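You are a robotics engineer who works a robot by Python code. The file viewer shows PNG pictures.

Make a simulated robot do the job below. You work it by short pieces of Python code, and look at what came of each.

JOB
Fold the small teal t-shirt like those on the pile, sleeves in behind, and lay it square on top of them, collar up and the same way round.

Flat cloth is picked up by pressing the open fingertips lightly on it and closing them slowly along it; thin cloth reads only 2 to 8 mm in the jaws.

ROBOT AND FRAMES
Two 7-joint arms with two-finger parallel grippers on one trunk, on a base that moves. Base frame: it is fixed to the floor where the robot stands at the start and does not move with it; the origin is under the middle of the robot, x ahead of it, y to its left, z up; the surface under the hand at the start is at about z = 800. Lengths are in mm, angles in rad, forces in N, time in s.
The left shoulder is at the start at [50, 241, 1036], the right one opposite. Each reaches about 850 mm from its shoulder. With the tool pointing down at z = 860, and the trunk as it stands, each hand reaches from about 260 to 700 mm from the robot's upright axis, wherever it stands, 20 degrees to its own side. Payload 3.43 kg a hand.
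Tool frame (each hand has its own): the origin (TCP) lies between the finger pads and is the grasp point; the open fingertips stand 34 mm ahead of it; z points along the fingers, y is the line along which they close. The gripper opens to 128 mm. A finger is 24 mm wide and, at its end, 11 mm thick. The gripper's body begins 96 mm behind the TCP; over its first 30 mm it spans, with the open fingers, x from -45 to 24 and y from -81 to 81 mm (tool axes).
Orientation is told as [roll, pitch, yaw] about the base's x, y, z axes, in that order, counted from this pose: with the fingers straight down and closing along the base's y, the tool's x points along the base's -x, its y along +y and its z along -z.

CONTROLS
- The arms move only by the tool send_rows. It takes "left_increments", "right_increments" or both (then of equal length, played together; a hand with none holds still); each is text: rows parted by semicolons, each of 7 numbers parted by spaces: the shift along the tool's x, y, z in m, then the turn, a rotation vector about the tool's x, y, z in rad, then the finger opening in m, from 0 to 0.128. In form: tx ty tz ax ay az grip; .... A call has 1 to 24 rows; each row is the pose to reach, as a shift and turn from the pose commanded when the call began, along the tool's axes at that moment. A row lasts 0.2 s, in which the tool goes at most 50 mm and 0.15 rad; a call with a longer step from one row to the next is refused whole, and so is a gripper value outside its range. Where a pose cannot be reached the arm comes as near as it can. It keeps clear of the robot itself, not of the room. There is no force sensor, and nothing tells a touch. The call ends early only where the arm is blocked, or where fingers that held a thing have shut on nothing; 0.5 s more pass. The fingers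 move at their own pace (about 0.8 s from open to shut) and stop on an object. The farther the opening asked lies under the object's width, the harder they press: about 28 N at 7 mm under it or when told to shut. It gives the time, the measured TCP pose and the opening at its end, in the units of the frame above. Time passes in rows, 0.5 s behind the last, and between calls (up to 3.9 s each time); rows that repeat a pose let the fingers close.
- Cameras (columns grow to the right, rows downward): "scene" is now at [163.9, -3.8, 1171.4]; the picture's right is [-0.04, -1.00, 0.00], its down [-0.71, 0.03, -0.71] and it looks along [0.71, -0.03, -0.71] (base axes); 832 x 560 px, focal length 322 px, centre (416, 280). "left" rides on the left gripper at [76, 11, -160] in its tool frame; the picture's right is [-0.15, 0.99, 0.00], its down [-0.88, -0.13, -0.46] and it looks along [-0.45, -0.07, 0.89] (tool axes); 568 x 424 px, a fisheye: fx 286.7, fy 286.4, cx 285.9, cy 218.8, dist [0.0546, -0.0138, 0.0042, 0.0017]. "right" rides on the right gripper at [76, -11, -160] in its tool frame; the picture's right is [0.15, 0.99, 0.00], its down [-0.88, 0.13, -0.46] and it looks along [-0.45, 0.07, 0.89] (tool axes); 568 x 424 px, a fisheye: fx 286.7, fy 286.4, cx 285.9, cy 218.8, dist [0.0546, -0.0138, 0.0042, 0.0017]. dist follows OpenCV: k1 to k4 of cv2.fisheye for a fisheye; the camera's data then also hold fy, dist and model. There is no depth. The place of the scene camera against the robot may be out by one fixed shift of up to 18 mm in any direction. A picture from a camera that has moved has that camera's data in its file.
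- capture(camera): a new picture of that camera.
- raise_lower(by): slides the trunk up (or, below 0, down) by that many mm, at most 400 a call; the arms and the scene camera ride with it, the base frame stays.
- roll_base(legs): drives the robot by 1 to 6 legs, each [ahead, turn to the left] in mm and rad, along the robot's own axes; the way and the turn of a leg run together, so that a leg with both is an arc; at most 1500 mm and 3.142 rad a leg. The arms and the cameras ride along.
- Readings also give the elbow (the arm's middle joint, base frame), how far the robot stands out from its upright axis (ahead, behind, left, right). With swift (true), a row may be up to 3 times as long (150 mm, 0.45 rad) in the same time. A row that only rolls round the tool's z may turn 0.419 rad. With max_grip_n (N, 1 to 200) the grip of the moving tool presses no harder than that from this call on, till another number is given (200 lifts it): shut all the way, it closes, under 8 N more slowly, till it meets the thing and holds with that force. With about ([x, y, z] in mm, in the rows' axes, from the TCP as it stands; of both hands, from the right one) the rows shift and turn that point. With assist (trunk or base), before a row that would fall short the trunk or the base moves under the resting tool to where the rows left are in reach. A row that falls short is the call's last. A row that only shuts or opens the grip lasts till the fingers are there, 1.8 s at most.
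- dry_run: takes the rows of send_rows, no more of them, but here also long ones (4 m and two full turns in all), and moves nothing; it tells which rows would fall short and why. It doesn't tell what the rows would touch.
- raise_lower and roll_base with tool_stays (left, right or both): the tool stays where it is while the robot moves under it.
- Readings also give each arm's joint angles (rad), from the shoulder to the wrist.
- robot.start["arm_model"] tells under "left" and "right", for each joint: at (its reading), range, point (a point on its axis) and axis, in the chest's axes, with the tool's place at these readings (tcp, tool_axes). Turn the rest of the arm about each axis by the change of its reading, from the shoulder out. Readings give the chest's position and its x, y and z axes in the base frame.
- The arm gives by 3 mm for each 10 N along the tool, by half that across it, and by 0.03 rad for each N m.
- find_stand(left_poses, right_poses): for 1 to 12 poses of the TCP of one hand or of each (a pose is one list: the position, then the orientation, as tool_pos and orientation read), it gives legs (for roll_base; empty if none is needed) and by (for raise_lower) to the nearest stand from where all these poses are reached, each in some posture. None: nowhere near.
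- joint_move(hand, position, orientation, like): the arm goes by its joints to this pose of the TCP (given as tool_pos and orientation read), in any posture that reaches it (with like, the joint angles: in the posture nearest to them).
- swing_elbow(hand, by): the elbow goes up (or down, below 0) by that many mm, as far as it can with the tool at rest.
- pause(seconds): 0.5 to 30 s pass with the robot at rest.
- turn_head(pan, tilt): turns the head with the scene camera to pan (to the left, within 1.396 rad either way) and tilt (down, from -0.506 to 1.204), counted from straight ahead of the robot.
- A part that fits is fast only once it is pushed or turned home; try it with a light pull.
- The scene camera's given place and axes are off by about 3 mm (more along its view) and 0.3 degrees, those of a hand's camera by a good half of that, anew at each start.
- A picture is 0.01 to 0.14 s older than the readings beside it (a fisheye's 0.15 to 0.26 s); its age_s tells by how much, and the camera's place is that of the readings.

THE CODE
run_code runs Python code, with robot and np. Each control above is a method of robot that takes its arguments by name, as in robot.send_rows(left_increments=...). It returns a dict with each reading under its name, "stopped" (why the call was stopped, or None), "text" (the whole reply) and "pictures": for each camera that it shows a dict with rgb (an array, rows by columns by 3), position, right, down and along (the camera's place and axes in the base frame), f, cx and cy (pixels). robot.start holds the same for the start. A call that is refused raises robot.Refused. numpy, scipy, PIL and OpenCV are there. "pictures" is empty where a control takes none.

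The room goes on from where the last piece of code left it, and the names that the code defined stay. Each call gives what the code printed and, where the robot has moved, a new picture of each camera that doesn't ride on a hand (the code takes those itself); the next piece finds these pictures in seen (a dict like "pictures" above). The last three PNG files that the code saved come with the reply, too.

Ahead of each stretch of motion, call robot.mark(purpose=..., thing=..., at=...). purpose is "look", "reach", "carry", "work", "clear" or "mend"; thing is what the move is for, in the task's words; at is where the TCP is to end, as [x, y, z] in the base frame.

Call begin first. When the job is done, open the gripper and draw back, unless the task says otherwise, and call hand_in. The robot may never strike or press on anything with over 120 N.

Request:
begin()

```text
The code runs in /workdir/runs/start0.
time: 0.0
left_tool_pos: [430.2, 94.4, 1116.7]
left_orientation: [0.0, 0.0, 0.0]
left_gripper_width: 128.1
left_joint angles: [2.595, 0.241, -2.135, 1.265, -0.586, 1.719, -2.339]
left_elbow: [218.0, 298.0, 1292.0]
right_tool_pos: [403.4, -177.2, 1064.1]
right_orientation: [0.0, -0.002, 0.0]
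right_gripper_width: 128.1
right_joint angles: [2.519, 0.606, -1.997, 1.641, -0.819, 1.702, -2.225]
right_elbow: [212.0, -403.0, 1247.0]
trunk travel left (down, up): [-208.0, 193.0]
robot x, y, heading: [0.0, 0.1, -0.001]
stands out: [480.0, 280.0, 370.0, 470.0]
chest position: [0.0, -0.0, 1036.5]
chest axes: [[1.0, 0.0, 0.0], [0.0, 1.0, 0.0], [0.0, 0.0, 1.0]]
head pan, tilt: [-0.04, 0.787]
at 0 s; pictures: scene
```

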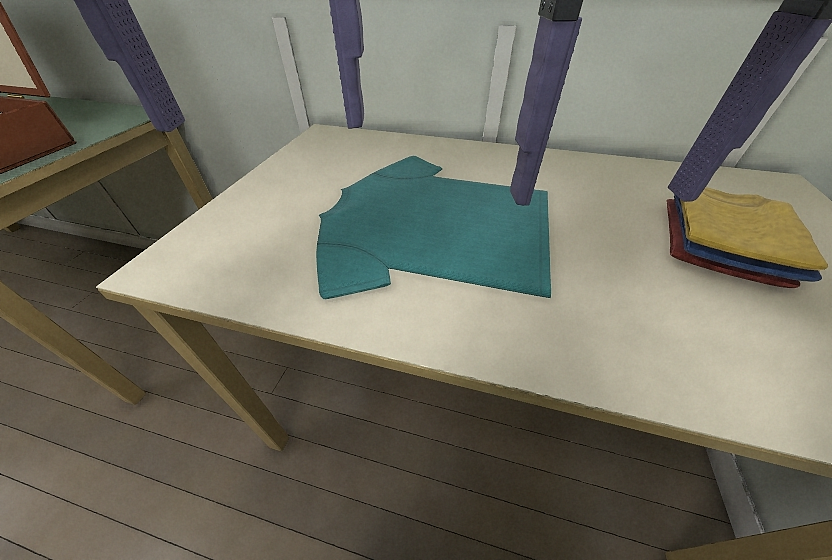

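```python
import cv2, json
from PIL import Image
print({k:(v if k not in('pictures','arm_model','text') else '...') for k,v in robot.start.items()})
print(robot.start['arm_model'])
P={}
for c in ['scene','left','right']:
    r=robot.capture(camera=c)
    P[c]=r['pictures'][c]
    print(c,{k:v for k,v in P[c].items() if k!='rgb'})
    im=Image.fromarray(P[c]['rgb']); im=im.resize((im.width*2,im.height*2),Image.LANCZOS); im.save(f'{c}0.png')
```

```text
{'stopped': None, 'text': '...', 'time': 0.0, 'left_tool_pos': [430.2, 94.4, 1116.7], 'left_orientation': [0.0, 0.0, 0.0], 'left_gripper_width': 128.1, 'left_joint angles': [2.595, 0.241, -2.135, 1.265, -0.586, 1.719, -2.339], 'left_elbow': [218.0, 298.0, 1292.0], 'right_tool_pos': [403.4, -177.2, 1064.1], 'right_orientation': [0.0, -0.002, 0.0], 'right_gripper_width': 128.1, 'right_joint angles': [2.519, 0.606, -1.997, 1.641, -0.819, 1.702, -2.225], 'right_elbow': [212.0, -403.0, 1247.0], 'trunk travel left (down, up)': [-208.0, 193.0], 'robot x, y, heading': [0.0, 0.1, -0.001], 'stands out': [480.0, 280.0, 370.0, 470.0], 'chest position': [0.0, -0.0, 1036.5], 'chest axes': [[1.0, 0.0, 0.0], [0.0, 1.0, 0.0], [0.0, 0.0, 1.0]], 'head pan, tilt': [-0.04, 0.787], 'pictures': '...', 'arm_model': '...'}
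{'left': {'at': [2.59548, 0.23998, -2.13524, 1.26519, -0.58678, 1.71897, -2.33892], 'range': [[-1.15192, 2.96706], [-0.40143, 2.56563], [-2.56563, 2.56563], [0.03491, 2.51327], [-2.86234, 2.86234], [-2.00713, 2.00713], [-3.00197, 3.00197]], 'point': [[50.0, 176.8, 0.0], [50.0, 241.2, 0.0], [96.9, 263.3, 77.2], [217.6, 298.4, 255.2], [289.8, 239.6, 285.9], [430.0, 94.5, 316.2], [430.1, 94.5, 261.2]], 'axis': [[0.0, -1.0, 0.0], [-0.8545, 0.0, 0.5194], [-0.5045, -0.2377, -0.83], [0.6559, 0.5196, -0.5475], [-0.6872, 0.7112, -0.1484], [0.7191, 0.6949, 0.0], [-0.0005, 0.0005, 1.0]], 'slides': [False, False, False, False, False, False, False], 'tcp': [430.1, 94.4, 80.2], 'tool_axes': [[-1.0, -0.0002, -0.0005], [-0.0002, 1.0, -0.0005], [0.0005, -0.0005, -1.0]]}, 'right': {'at': [2.51764, 0.6065, -1.99701, 1.64096, -0.81838, 1.70239, -2.22529], 'range': [[-1.15192, 2.96706], [-0.40143, 2.56563], [-2.56563, 2.56563], [0.03491, 2.51327], [-2.86234, 2.86234], [-2.00713, 2.00713], [-3.00197, 3.00197]], 'point': [[50.0, -176.7, 0.0], [50.0, -241.1, 0.0], [94.6, -294.2, 62.0], [211.6, -402.9, 210.3], [280.0, -337.7, 236.6], [403.1, -177.3, 263.6], [403.2, -177.3, 208.6]], 'axis': [[0.0, -1.0, 0.0], [0.8116, 0.0, -0.5842], [0.4801, -0.5699, 0.6669], [-0.6013, 0.3397, 0.7232], [0.6034, 0.7863, 0.1324], [-0.7933, 0.6089, -0.0006], [0.0012, 0.0006, -1.0]], 'slides': [False, False, False, False, False, False, False], 'tcp': [403.4, -177.2, 27.6], 'tool_axes': [[-1.0, 0.0002, -0.0012], [0.0002, 1.0, 0.0006], [0.0012, 0.0006, -1.0]]}}
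scene {'position': array([ 163.9,   -3.8, 1171.4]), 'right': array([-0.0399, -0.9992,  0.    ]), 'down': array([-0.7073,  0.0282, -0.7063]), 'along': array([ 0.7058, -0.0282, -0.7079]), 'f': 322.3, 'cx': 416.0, 'cy': 280.0, 'age_s': 0.018}
left {'position': array([ 353.8,  105.6, 1275.7]), 'right': array([ 1.469e-01,  9.892e-01, -7.000e-04]), 'down': array([ 0.8802, -0.1304,  0.4562]), 'along': array([ 0.4513, -0.0677, -0.8899]), 'f': 286.7, 'cx': 285.9, 'cy': 218.8, 'fy': 286.4, 'dist': array([ 0.0546, -0.0138,  0.0042,  0.0017]), 'model': 'fisheye', 'age_s': 0.194}
right {'position': array([ 326.3, -187.5, 1223.2]), 'right': array([-0.1452,  0.9894, -0.    ]), 'down': array([0.8802, 0.1292, 0.4568]), 'along': array([ 0.4519,  0.0662, -0.8896]), 'f': 286.7, 'cx': 285.9, 'cy': 218.8, 'fy': 286.4, 'dist': array([ 0.0546, -0.0138,  0.0042,  0.0017]), 'model': 'fisheye', 'age_s': 0.215}
at 0 s; pictures: scene0.png, left0.png, right0.png
```

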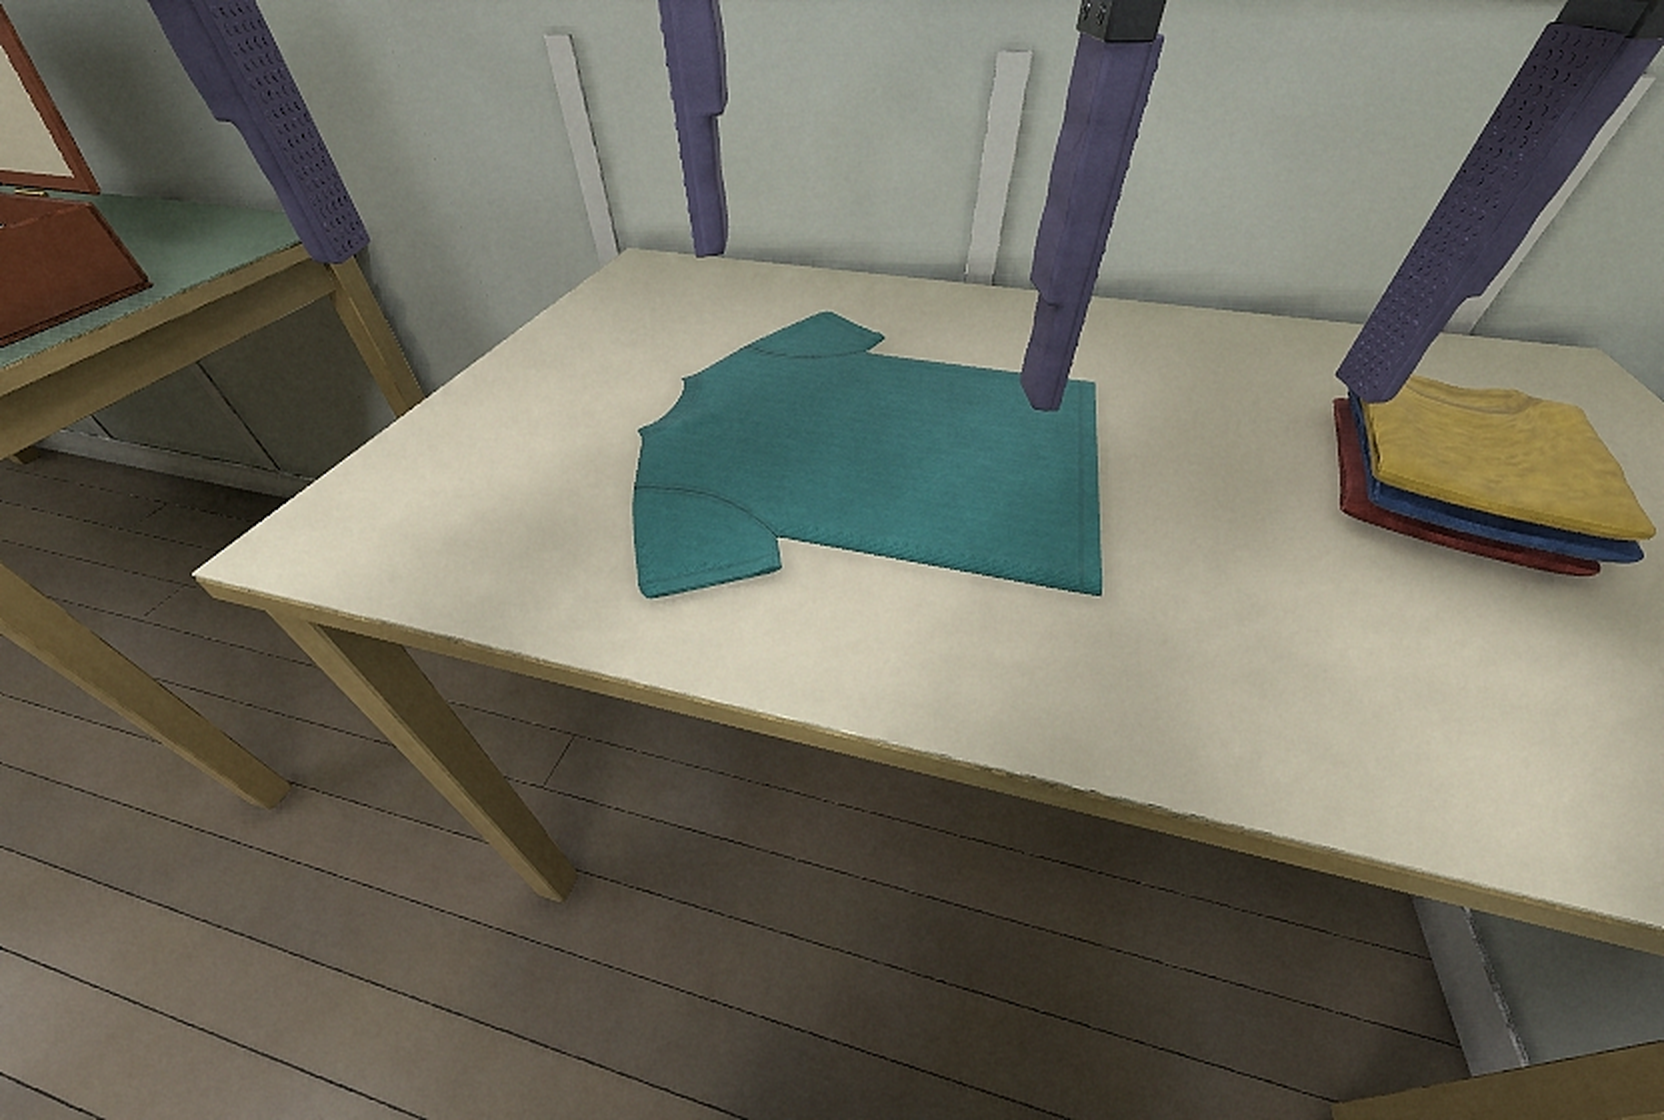

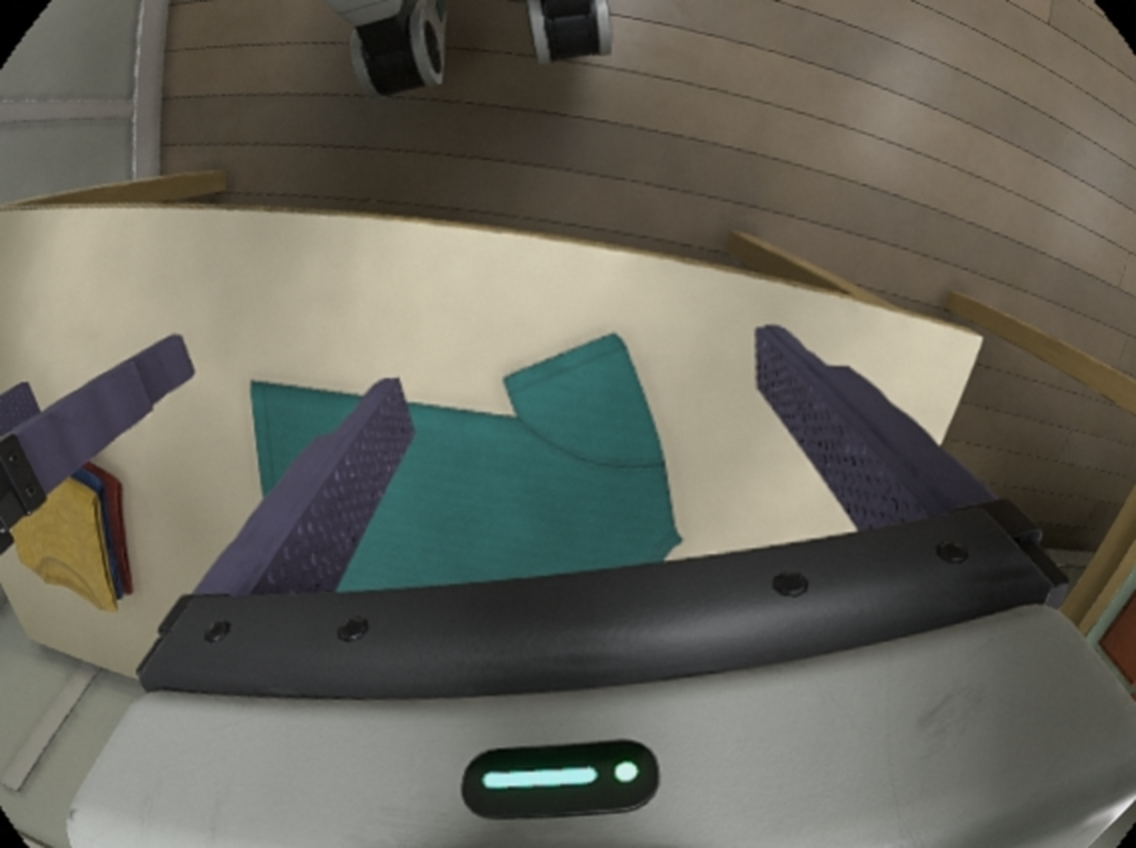

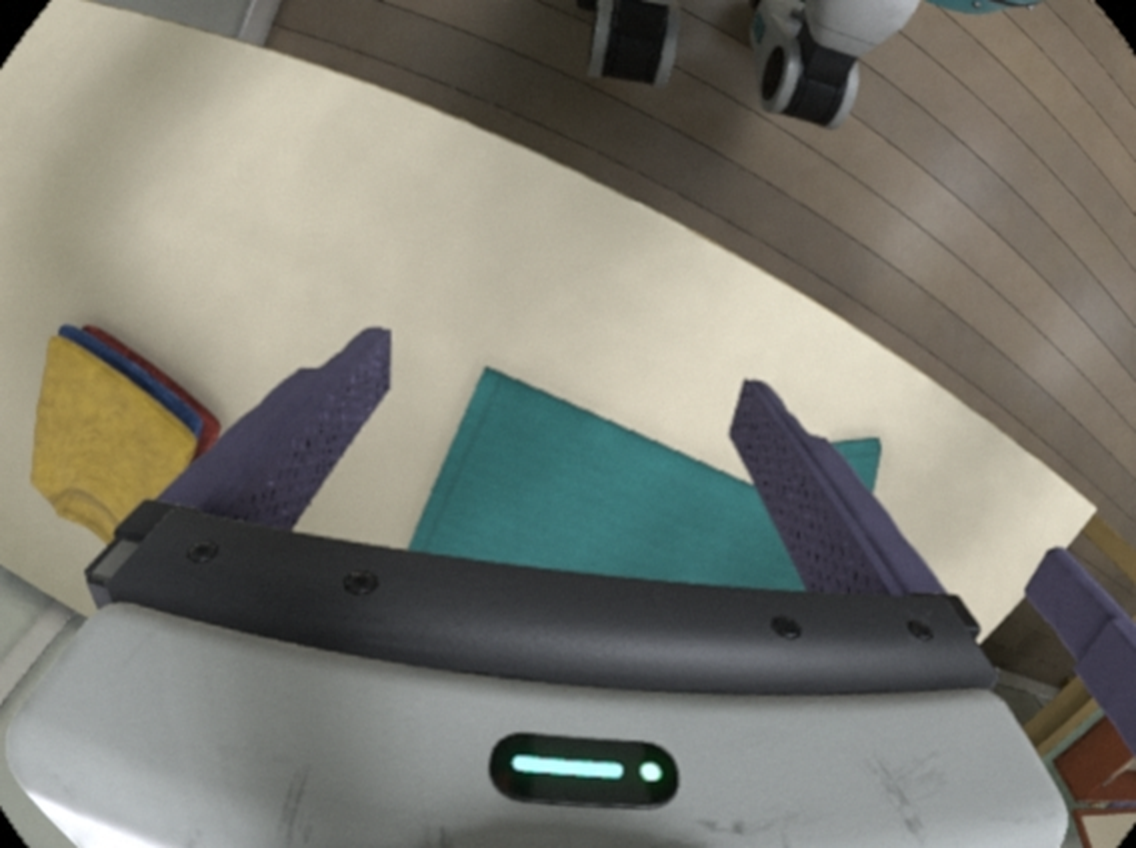

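```python
def ray(p,u,v):
    if p.get('model')=='fisheye':
        K=np.array([[p['f'],0,p['cx']],[0,p['fy'],p['cy']],[0,0,1]])
        xy=cv2.fisheye.undistortPoints(np.array([[[u,v]]],float),K,np.array(p['dist'],float))[0,0]
    else:
        xy=[(u-p['cx'])/p['f'],(v-p['cy'])/p['f']]
    d=xy[0]*np.array(p['right'])+xy[1]*np.array(p['down'])+np.array(p['along'])
    return np.array(p['position'],float),d/np.linalg.norm(d)
def onz(p,u,v,z):
    o,d=ray(p,u,v); return o+d*(z-o[2])/d[2]
def proj(p,X):
    X=np.atleast_2d(np.array(X,float))-np.array(p['position'])
    c=np.stack([X@np.array(p['right']),X@np.array(p['down']),X@np.array(p['along'])],-1)
    if p.get('model')=='fisheye':
        r=np.hypot(c[:,0],c[:,1])+1e-9; th=np.arctan2(r,c[:,2]); k=p['dist']
        td=th*(1+k[0]*th**2+k[1]*th**4+k[2]*th**6+k[3]*th**8)
        return np.stack([p['f']*td*c[:,0]/r+p['cx'],p['fy']*td*c[:,1]/r+p['cy']],-1)
    return np.stack([p['f']*c[:,0]/c[:,2]+p['cx'],p['f']*c[:,1]/c[:,2]+p['cy']],-1)
def tri(obs):
    A=np.zeros((3,3));b=np.zeros(3);R=[]
    for p,u,v in obs:
        o,d=ray(p,u,v);M=np.eye(3)-np.outer(d,d);A+=M;b+=M@o;R.append((o,M))
    X=np.linalg.solve(A,b)
    return X.round(1),[round(float(np.linalg.norm(M@(X-o))),1) for o,M in R]
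def h(u,v): return ((u+.5)/2-.5,(v+.5)/2-.5)
S,L,R_=P['scene'],P['left'],P['right']
print('hem near LR',tri([(L,*h(251,380)),(R_,*h(486,367))]))
print('hem near all',tri([(S,*h(1102,596)),(L,*h(251,380)),(R_,*h(486,367))]))
print('table corner LR',tri([(L,*h(982,337)),(R_,*h(1096,509))]))
print('table corner all',tri([(S,*h(193,574)),(L,*h(982,337)),(R_,*h(1096,509))]))
print('sleeve LR',tri([(L,*h(617,333)),(R_,*h(880,437))]))
print('sleeve all',tri([(S,*h(645,598)),(L,*h(617,333)),(R_,*h(880,437))]))
print('yellow near right',tri([(S,*h(1655,535)),(R_,*h(52,336))]))
print('yellow near left',tri([(S,*h(1378,476)),(R_,*h(197,438))]))
def ortho(p,z,x0=250,x1=950,y0=-750,y1=550,s=1.0,grid=True):
    xs=np.arange(x1,x0,-1/s);ys=np.arange(y1,y0,-1/s)
    X,Y=np.meshgrid(xs,ys,indexing='ij')
    uv=proj(p,np.stack([X.ravel(),Y.ravel(),np.full(X.size,z)],-1)).astype(np.float32)
    im=cv2.remap(p['rgb'],uv[:,0].reshape(X.shape),uv[:,1].reshape(X.shape),cv2.INTER_CUBIC)
    im=np.ascontiguousarray(im)
    if grid:
        ov=im.copy()
        for x in range(int(np.ceil(x0/50))*50,int(x1)+1,50):
            r=int(round((x1-x)*s));cv2.line(ov,(0,r),(im.shape[1],r),(255,255,255),1);cv2.putText(im,str(x),(2,r-2),0,0.4,(255,0,0),1);cv2.putText(ov,str(x),(2,r-2),0,0.4,(255,0,0),1)
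        for y in range(int(np.ceil(y0/50))*50,int(y1)+1,50):
            c=int(round((y1-y)*s));cv2.line(ov,(c,0),(c,im.shape[0]),(255,255,255),1);cv2.putText(im,str(y),(c+2,12),0,0.4,(255,0,0),1);cv2.putText(ov,str(y),(c+2,12),0,0.4,(255,0,0),1)
        im=cv2.addWeighted(im,0.75,ov,0.25,0)
    return im
Image.fromarray(ortho(S,800,s=1.2)).save('o.png')
Image.fromarray(S['rgb'][160:310,650:832]).resize((182*7,150*7),Image.BICUBIC).save('pile.png')
```

```text
hem near LR (array([ 488.3, -232.4,  797.8]), [1.3, 1.3])
hem near all (array([ 489.1, -230.5,  797.2]), [3.9, 2.5, 2.3])
table corner LR (array([547.1, 496.8, 792.6]), [1.4, 1.4])
table corner all (array([547.3, 499.2, 791.8]), [2.1, 1.7, 1.9])
sleeve LR (array([501.8, 122.6, 794.6]), [0.2, 0.2])
sleeve all (array([501.8, 124.5, 795.8]), [3.9, 1.9, 2.2])
yellow near right (array([ 482.7, -617.5,  853. ]), [2.4, 2.4])
yellow near left (array([ 566.2, -470.4,  845.9]), [3.3, 3.3])
at 0 s; pictures: o.png, pile.png
```

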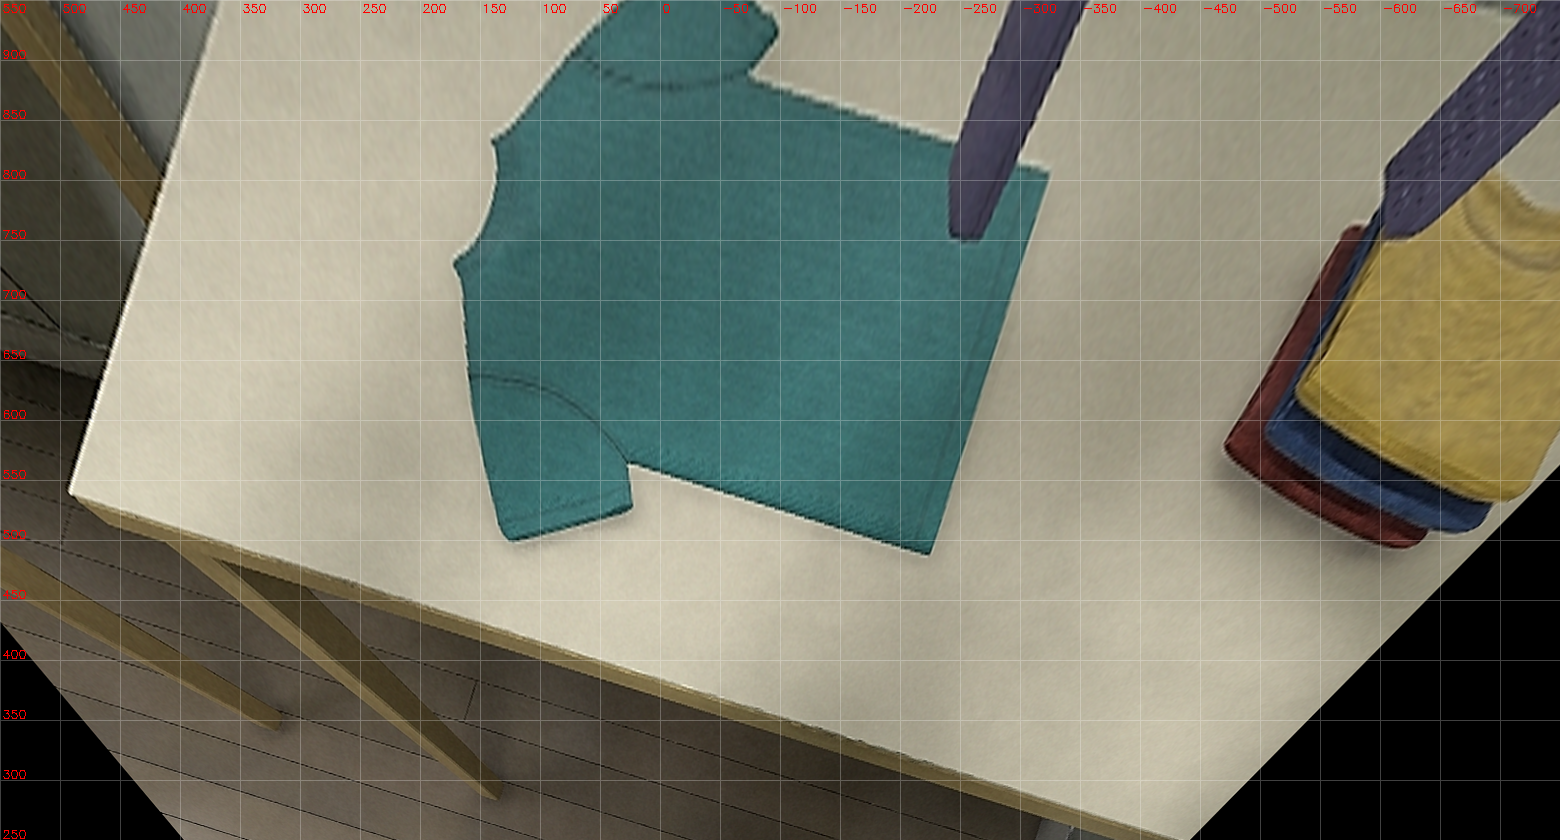

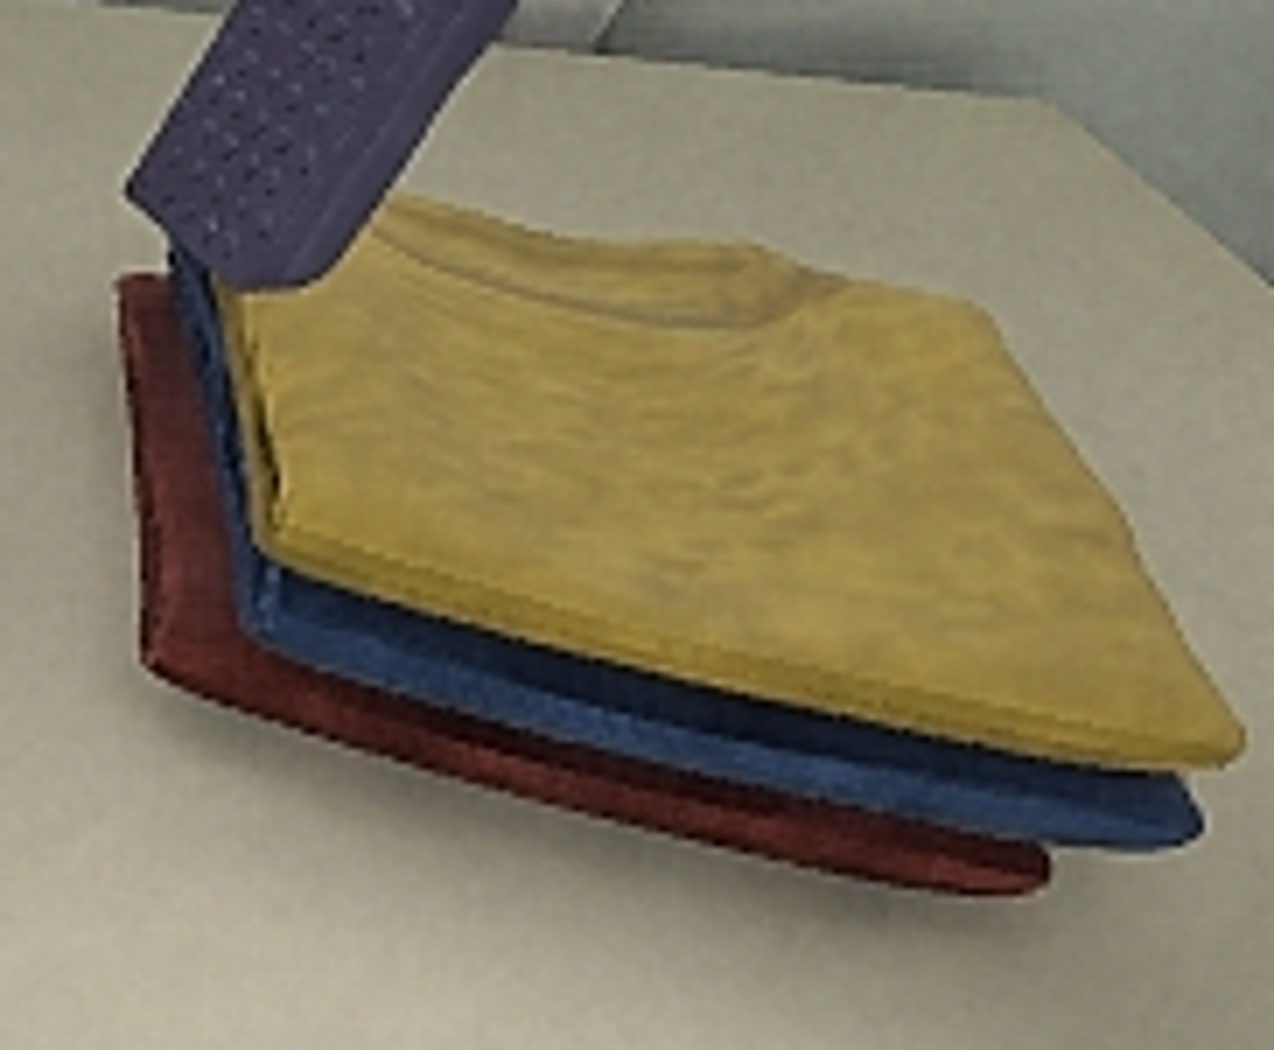

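```python
ZT=794.
for n,(u,v) in dict(hemN=(1102,596),hemF=(1095,381),pitN=(779,537),pitF=(868,351),slN1=(645,598),slN2=(781,569),slF1=(828,311),slF2=(885,336),neckN=(638,431),neckF=(683,378),shN=(634,487),shF=(748,344),tc=(193,574),te=(1663,930),tfl=(627,249),tfr=(1599,349)).items():
    print(n,onz(S,*h(u,v),ZT+2).round(0))
TH=-0.288
eu=np.array([np.cos(TH),np.sin(TH),0]);ev=np.array([-np.sin(TH),np.cos(TH),0]);ez=np.array([0,0,1.])
def T2B(u,v,z): return u*eu+v*ev+z*ez
def B2T(X): X=np.array(X,float); return np.array([X@eu,X@ev,X[2]])
def orthoT(p,z,u0=350,u1=1050,v0=-600,v1=500,s=1.3,grid=True):
    us=np.arange(u1,u0,-1/s);vs=np.arange(v1,v0,-1/s)
    U,V=np.meshgrid(us,vs,indexing='ij')
    X=U.ravel()[:,None]*eu+V.ravel()[:,None]*ev+z*ez
    uv=proj(p,X).astype(np.float32)
    im=np.ascontiguousarray(cv2.remap(p['rgb'],uv[:,0].reshape(U.shape),uv[:,1].reshape(U.shape),cv2.INTER_CUBIC))
    if grid:
        ov=im.copy()
        for x in range(int(np.ceil(u0/50))*50,int(u1)+1,50):
            r=int(round((u1-x)*s));cv2.line(ov,(0,r),(im.shape[1],r),(255,255,255),1)
        for y in range(int(np.ceil(v0/50))*50,int(v1)+1,50):
            c=int(round((v1-y)*s));cv2.line(ov,(c,0),(c,im.shape[0]),(255,255,255),1)
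        im=cv2.addWeighted(im,0.78,ov,0.22,0)
        for x in range(int(np.ceil(u0/50))*50,int(u1)+1,50): cv2.putText(im,str(x),(2,int(round((u1-x)*s))-2),0,0.45,(255,0,0),1)
        for y in range(int(np.ceil(v0/50))*50,int(v1)+1,50): cv2.putText(im,str(y),(int(round((v1-y)*s))+2,12),0,0.45,(255,0,0),1)
    return im
Image.fromarray(orthoT(S,796,v0=-150,v1=450,u0=350,u1=1000,s=1.8)).save('o.png')
a=[orthoT(p,851,u0=580,u1=920,v0=-530,v1=-200,s=1.7) for p in (S,L,R_)]
Image.fromarray(np.hstack(a)).save('pile.png')
Image.fromarray(S['rgb'][145:310,305:565]).resize((260*6,165*6),Image.BICUBIC).save('sh.png')
```

```text
hemN [ 491. -227.  796.]
hemF [ 815. -329.  796.]
pitN [568.  26. 796.]
pitF [896. -76. 796.]
slN1 [503. 129. 796.]
slN2 [530.  23. 796.]
slF1 [1010.  -32.  796.]
slF2 [ 935. -101.  796.]
neckN [734. 174. 796.]
neckF [840. 141. 796.]
shN [642. 162. 796.]
shF [920.  71. 796.]
tc [543. 497. 796.]
te [ 248. -442.  796.]
tfl [1250.  280.  796.]
tfr [ 866. -970.  796.]
at 0 s; pictures: o.png, pile.png, sh.png
```

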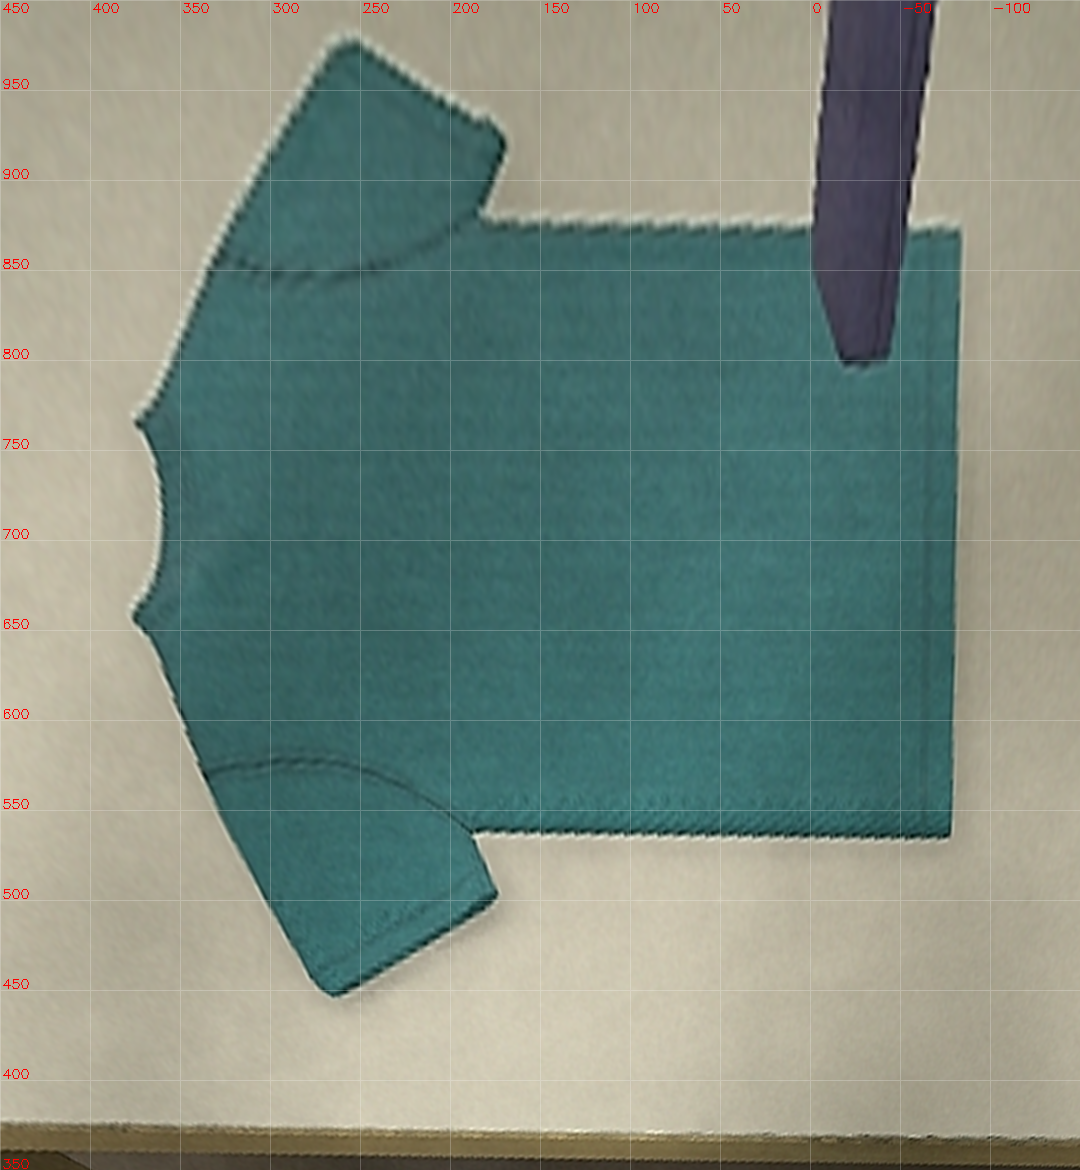

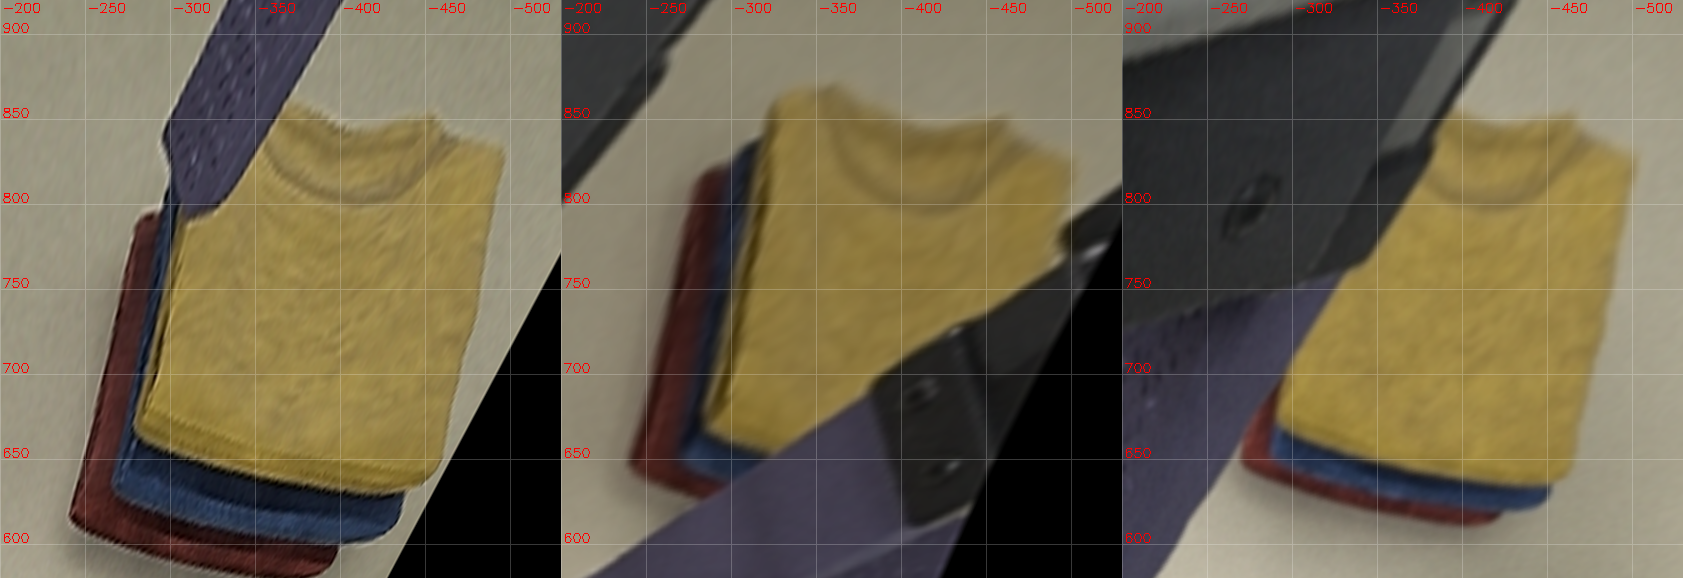

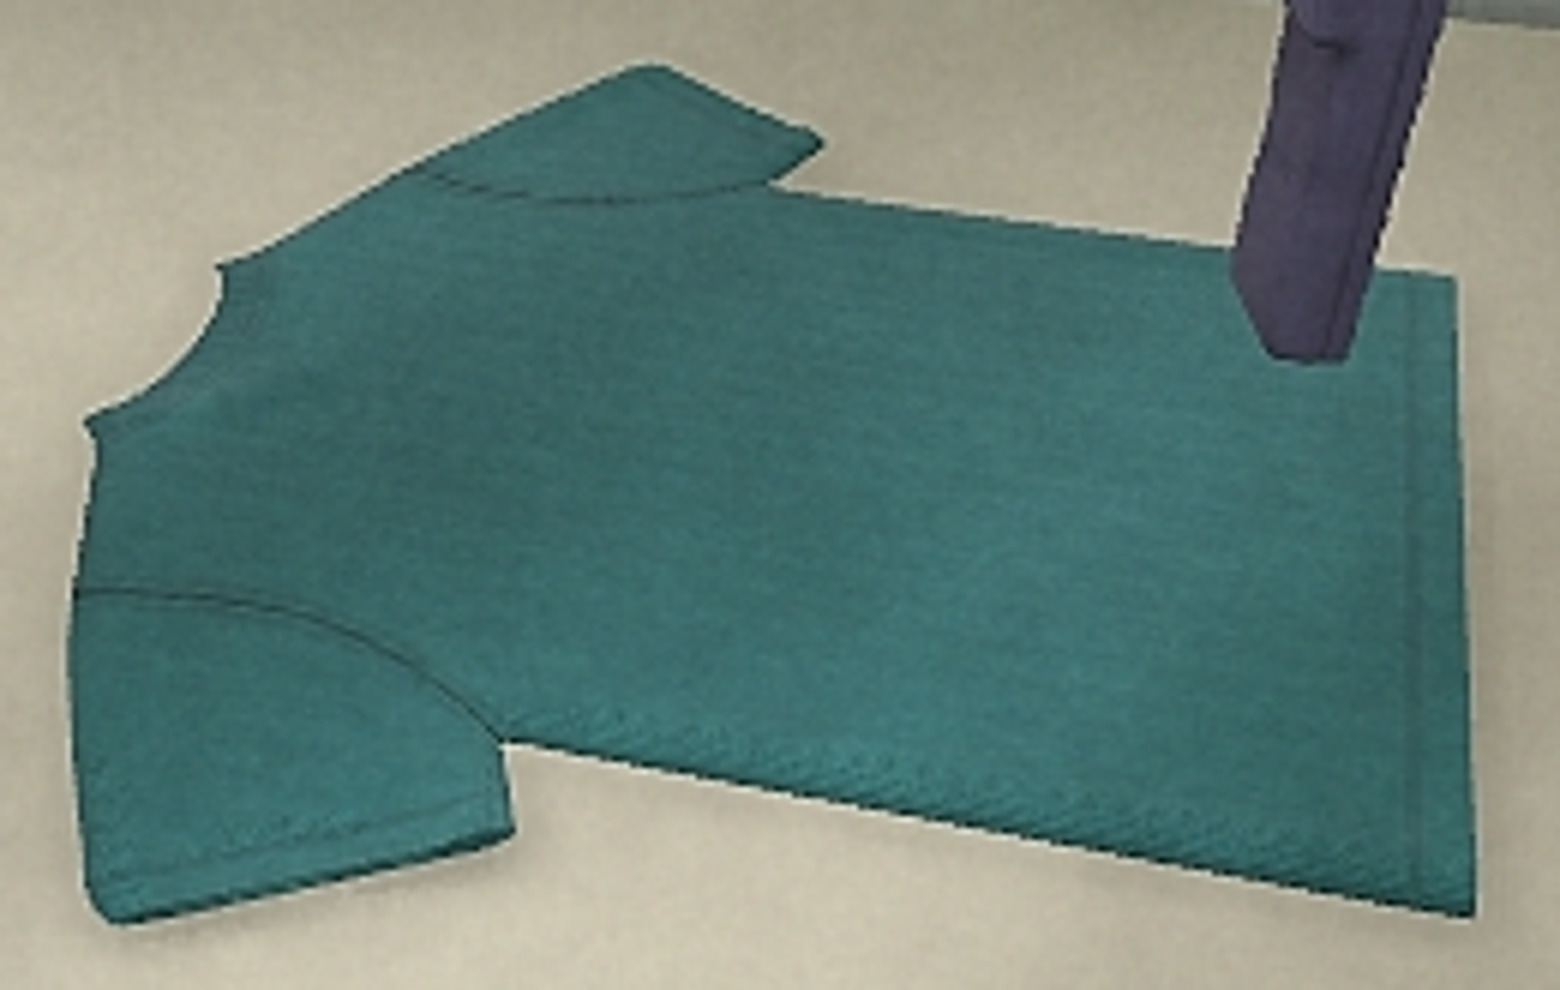

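```python
from scipy.spatial.transform import Rotation as Rot, Slerp
R0=np.diag([-1.,1,-1])
def ori2R(o): return Rot.from_euler('xyz',o).as_matrix()@R0
def R2ori(R): return Rot.from_matrix(R@R0.T).as_euler('xyz')
TH=-0.298
eu=np.array([np.cos(TH),np.sin(TH),0]);ev=np.array([-np.sin(TH),np.cos(TH),0])
cur={s:(np.array(robot.start[s+'_tool_pos']),ori2R(robot.start[s+'_orientation'])) for s in('left','right')}
def rowtxt(s,poses):
    p0,Ra=cur[s];out=[]
    for p,R,g in poses:
        t=Ra.T@(np.array(p)-p0)/1000;a=Rot.from_matrix(Ra.T@R).as_rotvec()
        out.append(' '.join(f'{x:.5f}' for x in (*t,*a,g/1000)))
    return '; '.join(out)
for x in (260,220,180,140,100):
    r=robot.dry_run(left_increments=rowtxt('left',[((x,60,830),ori2R([0,0,0]),30)]))
    print(x,r['text'])
def pose(u,v,z,o): return list(T2B(u,v,z))+list(o)
for uu in (950,900,860):
    r=robot.find_stand(left_poses=[pose(uu,245,828,[0,0,TH+1.57])],right_poses=[pose(855,-60,828,[0,0,TH+1.57])])
    print(uu,r['text'])
```

```text
260 every row is in reach
220 left hand would fall short: row 1 (row 1: the arm would meet the robot's body; short by 49.0 mm and 0.0 rad; the last pose is in reach with the trunk moved by -150.0 mm; with assist the robot looks for a place from which the rows are in reach)
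180 left hand would fall short: row 1 (row 1: the arm would meet the robot's body; short by 104.0 mm and 0.0 rad; no clear posture reaches the last pose from here; it does with the base -100.0 mm ahead and 0.0 to the left; it does with the tool turned by [-0.367, 0.367, 0.0] rad about the base axes; with assist the robot looks for a place from which the rows are in reach)
140 left hand would fall short: row 1 (row 1: the arm would meet the robot's body; short by 154.0 mm and 0.0 rad; no clear posture reaches the last pose from here; it does with the base -100.0 mm ahead and 0.0 to the left and the trunk moved by -150.0; with assist the robot looks for a place from which the rows are in reach)
100 left hand would fall short: row 1 (row 1: the arm would meet the robot's body; short by 193.0 mm and 0.0 rad; no clear posture reaches the last pose from here; it does with the base -200.0 mm ahead and 0.0 to the left; with assist the robot looks for a place from which the rows are in reach)
950 legs: None
by: None
900 legs: None
by: None
860 legs: None
by: None
at 0 s; pictures: scene
```

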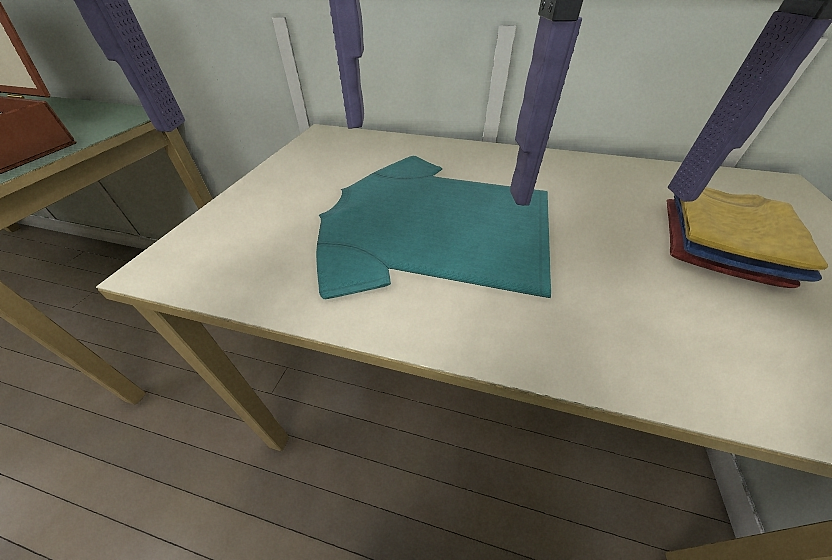

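```python
for yaw in (0,1.57,-1.57):
  for uu in (700,760,800,840,880,920,960):
    r=robot.find_stand(left_poses=[pose(uu,245,828,[0,0,TH+yaw])])
    print(yaw,uu,r['legs'],r['by'])
```

```text
0 700 [[0.0, -0.785], [212.1, 0.0], [0.0, 0.524]] 0.0
0 760 [[0.0, -0.321], [237.2, 0.0], [0.0, 0.059]] 100.0
0 800 [[225.0, 0.0], [0.0, -0.524]] 100.0
0 840 [[150.0, 0.0], [0.0, -1.047]] 0.0
0 880 [[0.0, 0.588], [270.4, 0.0], [0.0, -2.159]] -100.0
0 920 [[0.0, 0.588], [270.4, 0.0], [0.0, -2.159]] -100.0
0 960 [[0.0, 0.588], [270.4, 0.0], [0.0, -2.159]] -100.0
1.57 700 [[0.0, -0.785], [212.1, 0.0], [0.0, 0.524]] 0.0
1.57 760 [[0.0, -0.321], [237.2, 0.0], [0.0, 0.059]] 100.0
1.57 800 [[225.0, 0.0], [0.0, -0.524]] 100.0
1.57 840 [[150.0, 0.0], [0.0, -1.047]] 0.0
1.57 880 [[0.0, 0.588], [270.4, 0.0], [0.0, -2.159]] -100.0
1.57 920 [[0.0, 0.588], [270.4, 0.0], [0.0, -2.159]] -100.0
1.57 960 [[0.0, 0.588], [270.4, 0.0], [0.0, -2.159]] -100.0
-1.57 700 [[0.0, -0.785], [212.1, 0.0], [0.0, 0.524]] 0.0
-1.57 760 [[0.0, -0.321], [237.2, 0.0], [0.0, 0.059]] 100.0
-1.57 800 [[225.0, 0.0], [0.0, -0.524]] 100.0
-1.57 840 [[150.0, 0.0], [0.0, -1.047]] 0.0
-1.57 880 [[0.0, 0.588], [270.4, 0.0], [0.0, -2.159]] -100.0
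-1.57 920 [[0.0, 0.588], [270.4, 0.0], [0.0, -2.159]] -100.0
-1.57 960 [[0.0, 0.588], [270.4, 0.0], [0.0, -2.159]] -100.0
at 0 s; pictures: scene
```

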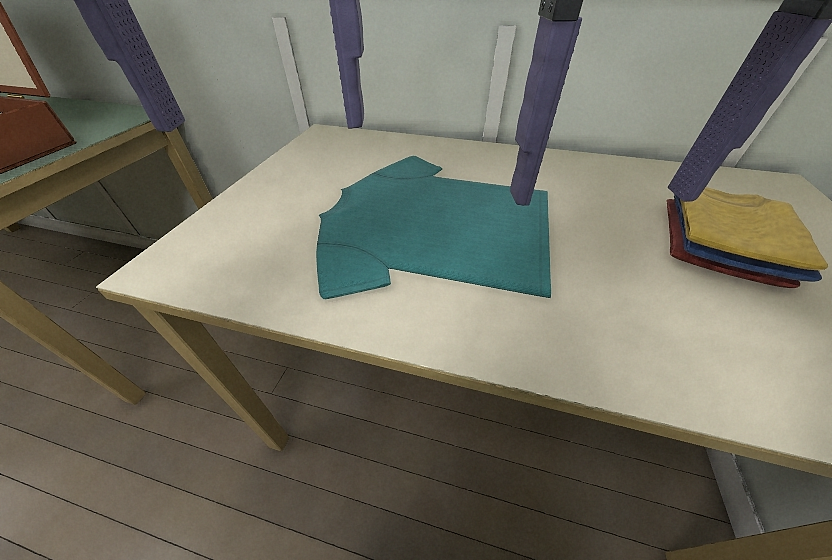

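```python
def Rz(a): return Rot.from_euler('z',a).as_matrix()
def RT(yaw,pitch=0,roll=0):
    return Rz(TH)@Rot.from_euler('y',pitch).as_matrix()@Rot.from_euler('x',roll).as_matrix()@Rz(yaw)@R0
TIP=34.
def tipP(u,v,hh,yaw,pitch=0,roll=0,g=30):
    R=RT(yaw,pitch,roll); return (T2B(u,v,ZT+hh)-TIP*R[:,2],R,g)
def rel(ps,U,V,phi,dz):
    Q=Rz(-(TH+phi));o=T2B(U,V,dz)
    return [(Q@(p-o),Q@R,g) for p,R,g in ps]
hp=np.pi/2
def test(Ls,Rs,U,V,phi,dz):
    r=robot.dry_run(left_increments=rowtxt('left',rel(Ls,U,V,phi,dz)),right_increments=rowtxt('right',rel(Rs,U,V,phi,dz)))
    print((U,V,phi,dz),r['text'][:900]); 
uc=543
Ls=[tipP(uc-92,255,140,hp),tipP(uc+48,255,10,hp,.5),tipP(uc+150,255,60,hp),tipP(uc+237,255,0,hp),tipP(uc+92,255,140,hp,-.3),tipP(uc-48,255,10,hp,-.7)]
Rs=[tipP(uc-92,-62,60,-hp),tipP(uc-37,-62,10,-hp,.6),tipP(uc+90,-62,60,-hp),tipP(uc+152,-66,0,-hp),tipP(uc+92,-66,60,-hp,-.3),tipP(uc+37,-66,10,-hp,-.7)]
for st in [(175,54,0.1,0),(175,54,0.1,80),(175,54,0.0,80),(175,54,0.2,80),(175,54,0.298,80)]:
    test(Ls,Rs,*st)
```

```text
(175, 54, 0.1, 0) left hand would fall short: row 6 (row 6: joint 4 at its end (1 is at the shoulder); short by 86.0 mm and 0.175 rad; no clear posture reaches the last pose from here; it does with the base -100.0 mm ahead and 0.0 to the left and the trunk moved by -150.0; it does with the tool turned by [0.052, 0.524, 0.0] rad about the base axes; with assist the robot looks for a place from which the rows are in reach)
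right hand would fall short: row 6 (row 6: joint 4 at its end (1 is at the shoulder); short by 24.0 mm and 0.122 rad; the last pose is in reach with the trunk moved by 100.0 mm; with assist the robot looks for a place from which the rows are in reach)
(175, 54, 0.1, 80) left hand would fall short: row 6 (row 6: joint 4 at its end (1 is at the shoulder); short by 90.0 mm and 0.192 rad; the last pose is in reach with the trunk moved by 100.0 mm; with assist the robot looks for a place from which the rows are in reach)
right hand would fall short: row 6 (row 6: joint 4 at its end (1 is at the shoulder); short by 8.0 mm and 0.035 rad; the last pose is in reach with the trunk moved by 50.0 mm; with assist the robot looks for a place from which the rows are in reach)
(175, 54, 0.0, 80) left hand would fall short: row 6 (row 6: joint 4 at its end (1 is at the shoulder); short by 113.0 mm and 0.244 rad; the last pose is in reach with the trunk moved by 100.0 mm; with assist the robot looks for a place from which the rows are in reach)
(175, 54, 0.2, 80) left hand would fall short: row 6 (row 6: joint 4 at its end (1 is at the shoulder); short by 66.0 mm and 0.14 rad; the last pose is in reach with the trunk moved by 100.0 mm; with assist the robot looks for a place from which the rows are in reach)
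right hand would fall short: row 1, 6 (row 1: joint 4 at its end (1 is at the shoulder); short by 26.0 mm and 0.14 rad; the last pose is in reach with the trunk moved by 50.0 mm; with assist the robot looks for a place from which the rows are in reach)
(175, 54, 0.298, 80) left hand would fall short: row 4, 6 (row 4: the arm is stretched; short by 24.0 mm and 0.0 rad; the last pose is in reach with the trunk moved by 50.0 mm; with assist the robot looks for a place from which the rows are in reach)
right hand would fall short: row 1, 6 (row 1: joint 4 at its end (1 is at the shoulder); short by 57.0 mm and 0.332 rad; the last pose is in reach with the trunk moved by 100.0 mm; with assist the robot looks for a place from which the rows are in reach)
at 0 s; pictures: scene
```

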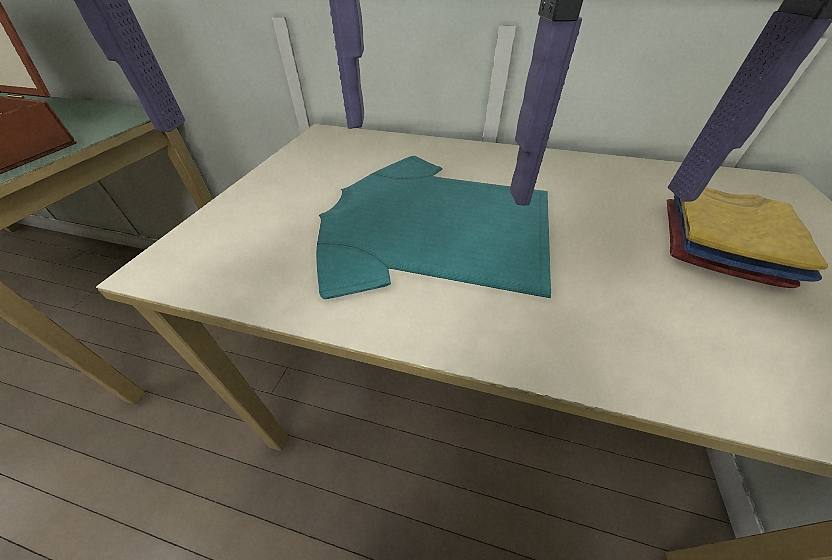

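```python
am=robot.start['arm_model']
def fk(s,q):
    m=am[s];pts=[np.array(p,float) for p in m['point']];ax=[np.array(a,float) for a in m['axis']]
    tcp=np.array(m['tcp'],float);Rt=np.array(m['tool_axes']).T.copy()
    for i in range(7):
        Q=Rot.from_rotvec(ax[i]/np.linalg.norm(ax[i])*(q[i]-m['at'][i])).as_matrix();o=pts[i].copy()
        for j in range(i+1,7): pts[j]=o+Q@(pts[j]-o);ax[j]=Q@ax[j]
        tcp=o+Q@(tcp-o);Rt=Q@Rt
    return tcp,Rt,pts
for q4 in (0.035,0.2,0.4,0.6,2.3,2.513):
    q=list(am['left']['at']);q[3]=q4;t,Rt,pts=fk('left',q);print(q4,np.linalg.norm(pts[5]-pts[1]).round(0))
def dist(s,ps,U,V,phi,dz):
    Sx=np.array([50,241 if s=='left' else -241,1036.5])
    return [float(np.linalg.norm(p-236*R[:,2]-Sx)) for p,R,g in rel(ps,U,V,phi,dz)]
def keys(uc,t=.3):
    Ls=[tipP(uc-92,255,140,hp),tipP(uc+48,255,10,hp,.5),tipP(uc+237,255,0,hp),tipP(uc-48,255,10,hp,-.5),tipP(uc+65,-62,0,np.pi),tipP(uc+65,345,15,np.pi,0,-t)]
    Rs=[tipP(uc-92,-62,60,-hp),tipP(uc-37,-62,10,-hp,.6),tipP(uc+152,-66,0,-hp),tipP(uc+37,-66,10,-hp,-.6),tipP(uc-65,-62,0,-np.pi),tipP(uc-65,345,15,-np.pi,0,-t)]
    return Ls,Rs
Ls,Rs=keys(543)
res=[]
for U in range(150,215,10):
  for V in range(40,170,15):
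    for phi in (-0.1,0,0.1,0.2,0.298):
      for dz in (50,100,150,190):
        a=np.array(dist('left',Ls,U,V,phi,dz)+dist('right',Rs,U,V,phi,dz))
        res.append((min(605-a.max(),a.min()-200),U,V,phi,dz,a.round(0)))
res.sort(key=lambda r:-r[0])
for r in res[:12]: print(r)
```

```text
0.035 611.0
0.2 611.0
0.4 606.0
0.6 595.0
2.3 286.0
2.513 227.0
(np.float64(21.693471516051943), 200, 160, -0.1, 150, array([226., 490., 539., 222., 579., 356., 235., 462., 485., 258., 281.,
       581.]))
(np.float64(19.53385167122076), 190, 160, -0.1, 150, array([234., 499., 549., 226., 585., 366., 245., 471., 495., 266., 290.,
       585.]))
(np.float64(18.618761497348373), 210, 160, -0.1, 190, array([219., 495., 541., 246., 583., 363., 240., 468., 488., 278., 293.,
       586.]))
(np.float64(17.745480905613675), 210, 160, -0.1, 150, array([219., 481., 530., 218., 573., 347., 225., 452., 476., 250., 272.,
       577.]))
(np.float64(14.903185909295075), 210, 145, 0, 190, array([233., 513., 560., 250., 590., 385., 219., 447., 465., 262., 274.,
       587.]))
(np.float64(14.41626354016205), 200, 160, -0.1, 190, array([227., 503., 550., 250., 589., 372., 249., 477., 497., 285., 301.,
       591.]))
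(np.float64(14.130334966012356), 180, 160, -0.1, 150, array([242., 508., 558., 231., 591., 375., 254., 481., 505., 274., 299.,
       590.]))
(np.float64(13.221129346976369), 200, 145, 0, 150, array([241., 510., 560., 227., 586., 379., 213., 440., 463., 241., 261.,
       581.]))
(np.float64(12.43418087101918), 190, 145, 0, 150, array([249., 519., 569., 233., 593., 389., 223., 449., 472., 248., 270.,
       585.]))
(np.float64(11.344520719895058), 180, 145, 0, 100, array([266., 517., 570., 211., 591., 386., 224., 444., 472., 228., 261.,
       581.]))
(np.float64(10.74688738731561), 200, 145, -0.1, 150, array([217., 486., 536., 213., 567., 358., 237., 463., 486., 260., 283.,
       594.]))
(np.float64(10.567663749663211), 200, 130, 0, 150, array([233., 506., 556., 219., 575., 381., 216., 441., 464., 243., 263.,
       594.]))
at 0 s; pictures: none, as the robot has not moved
```

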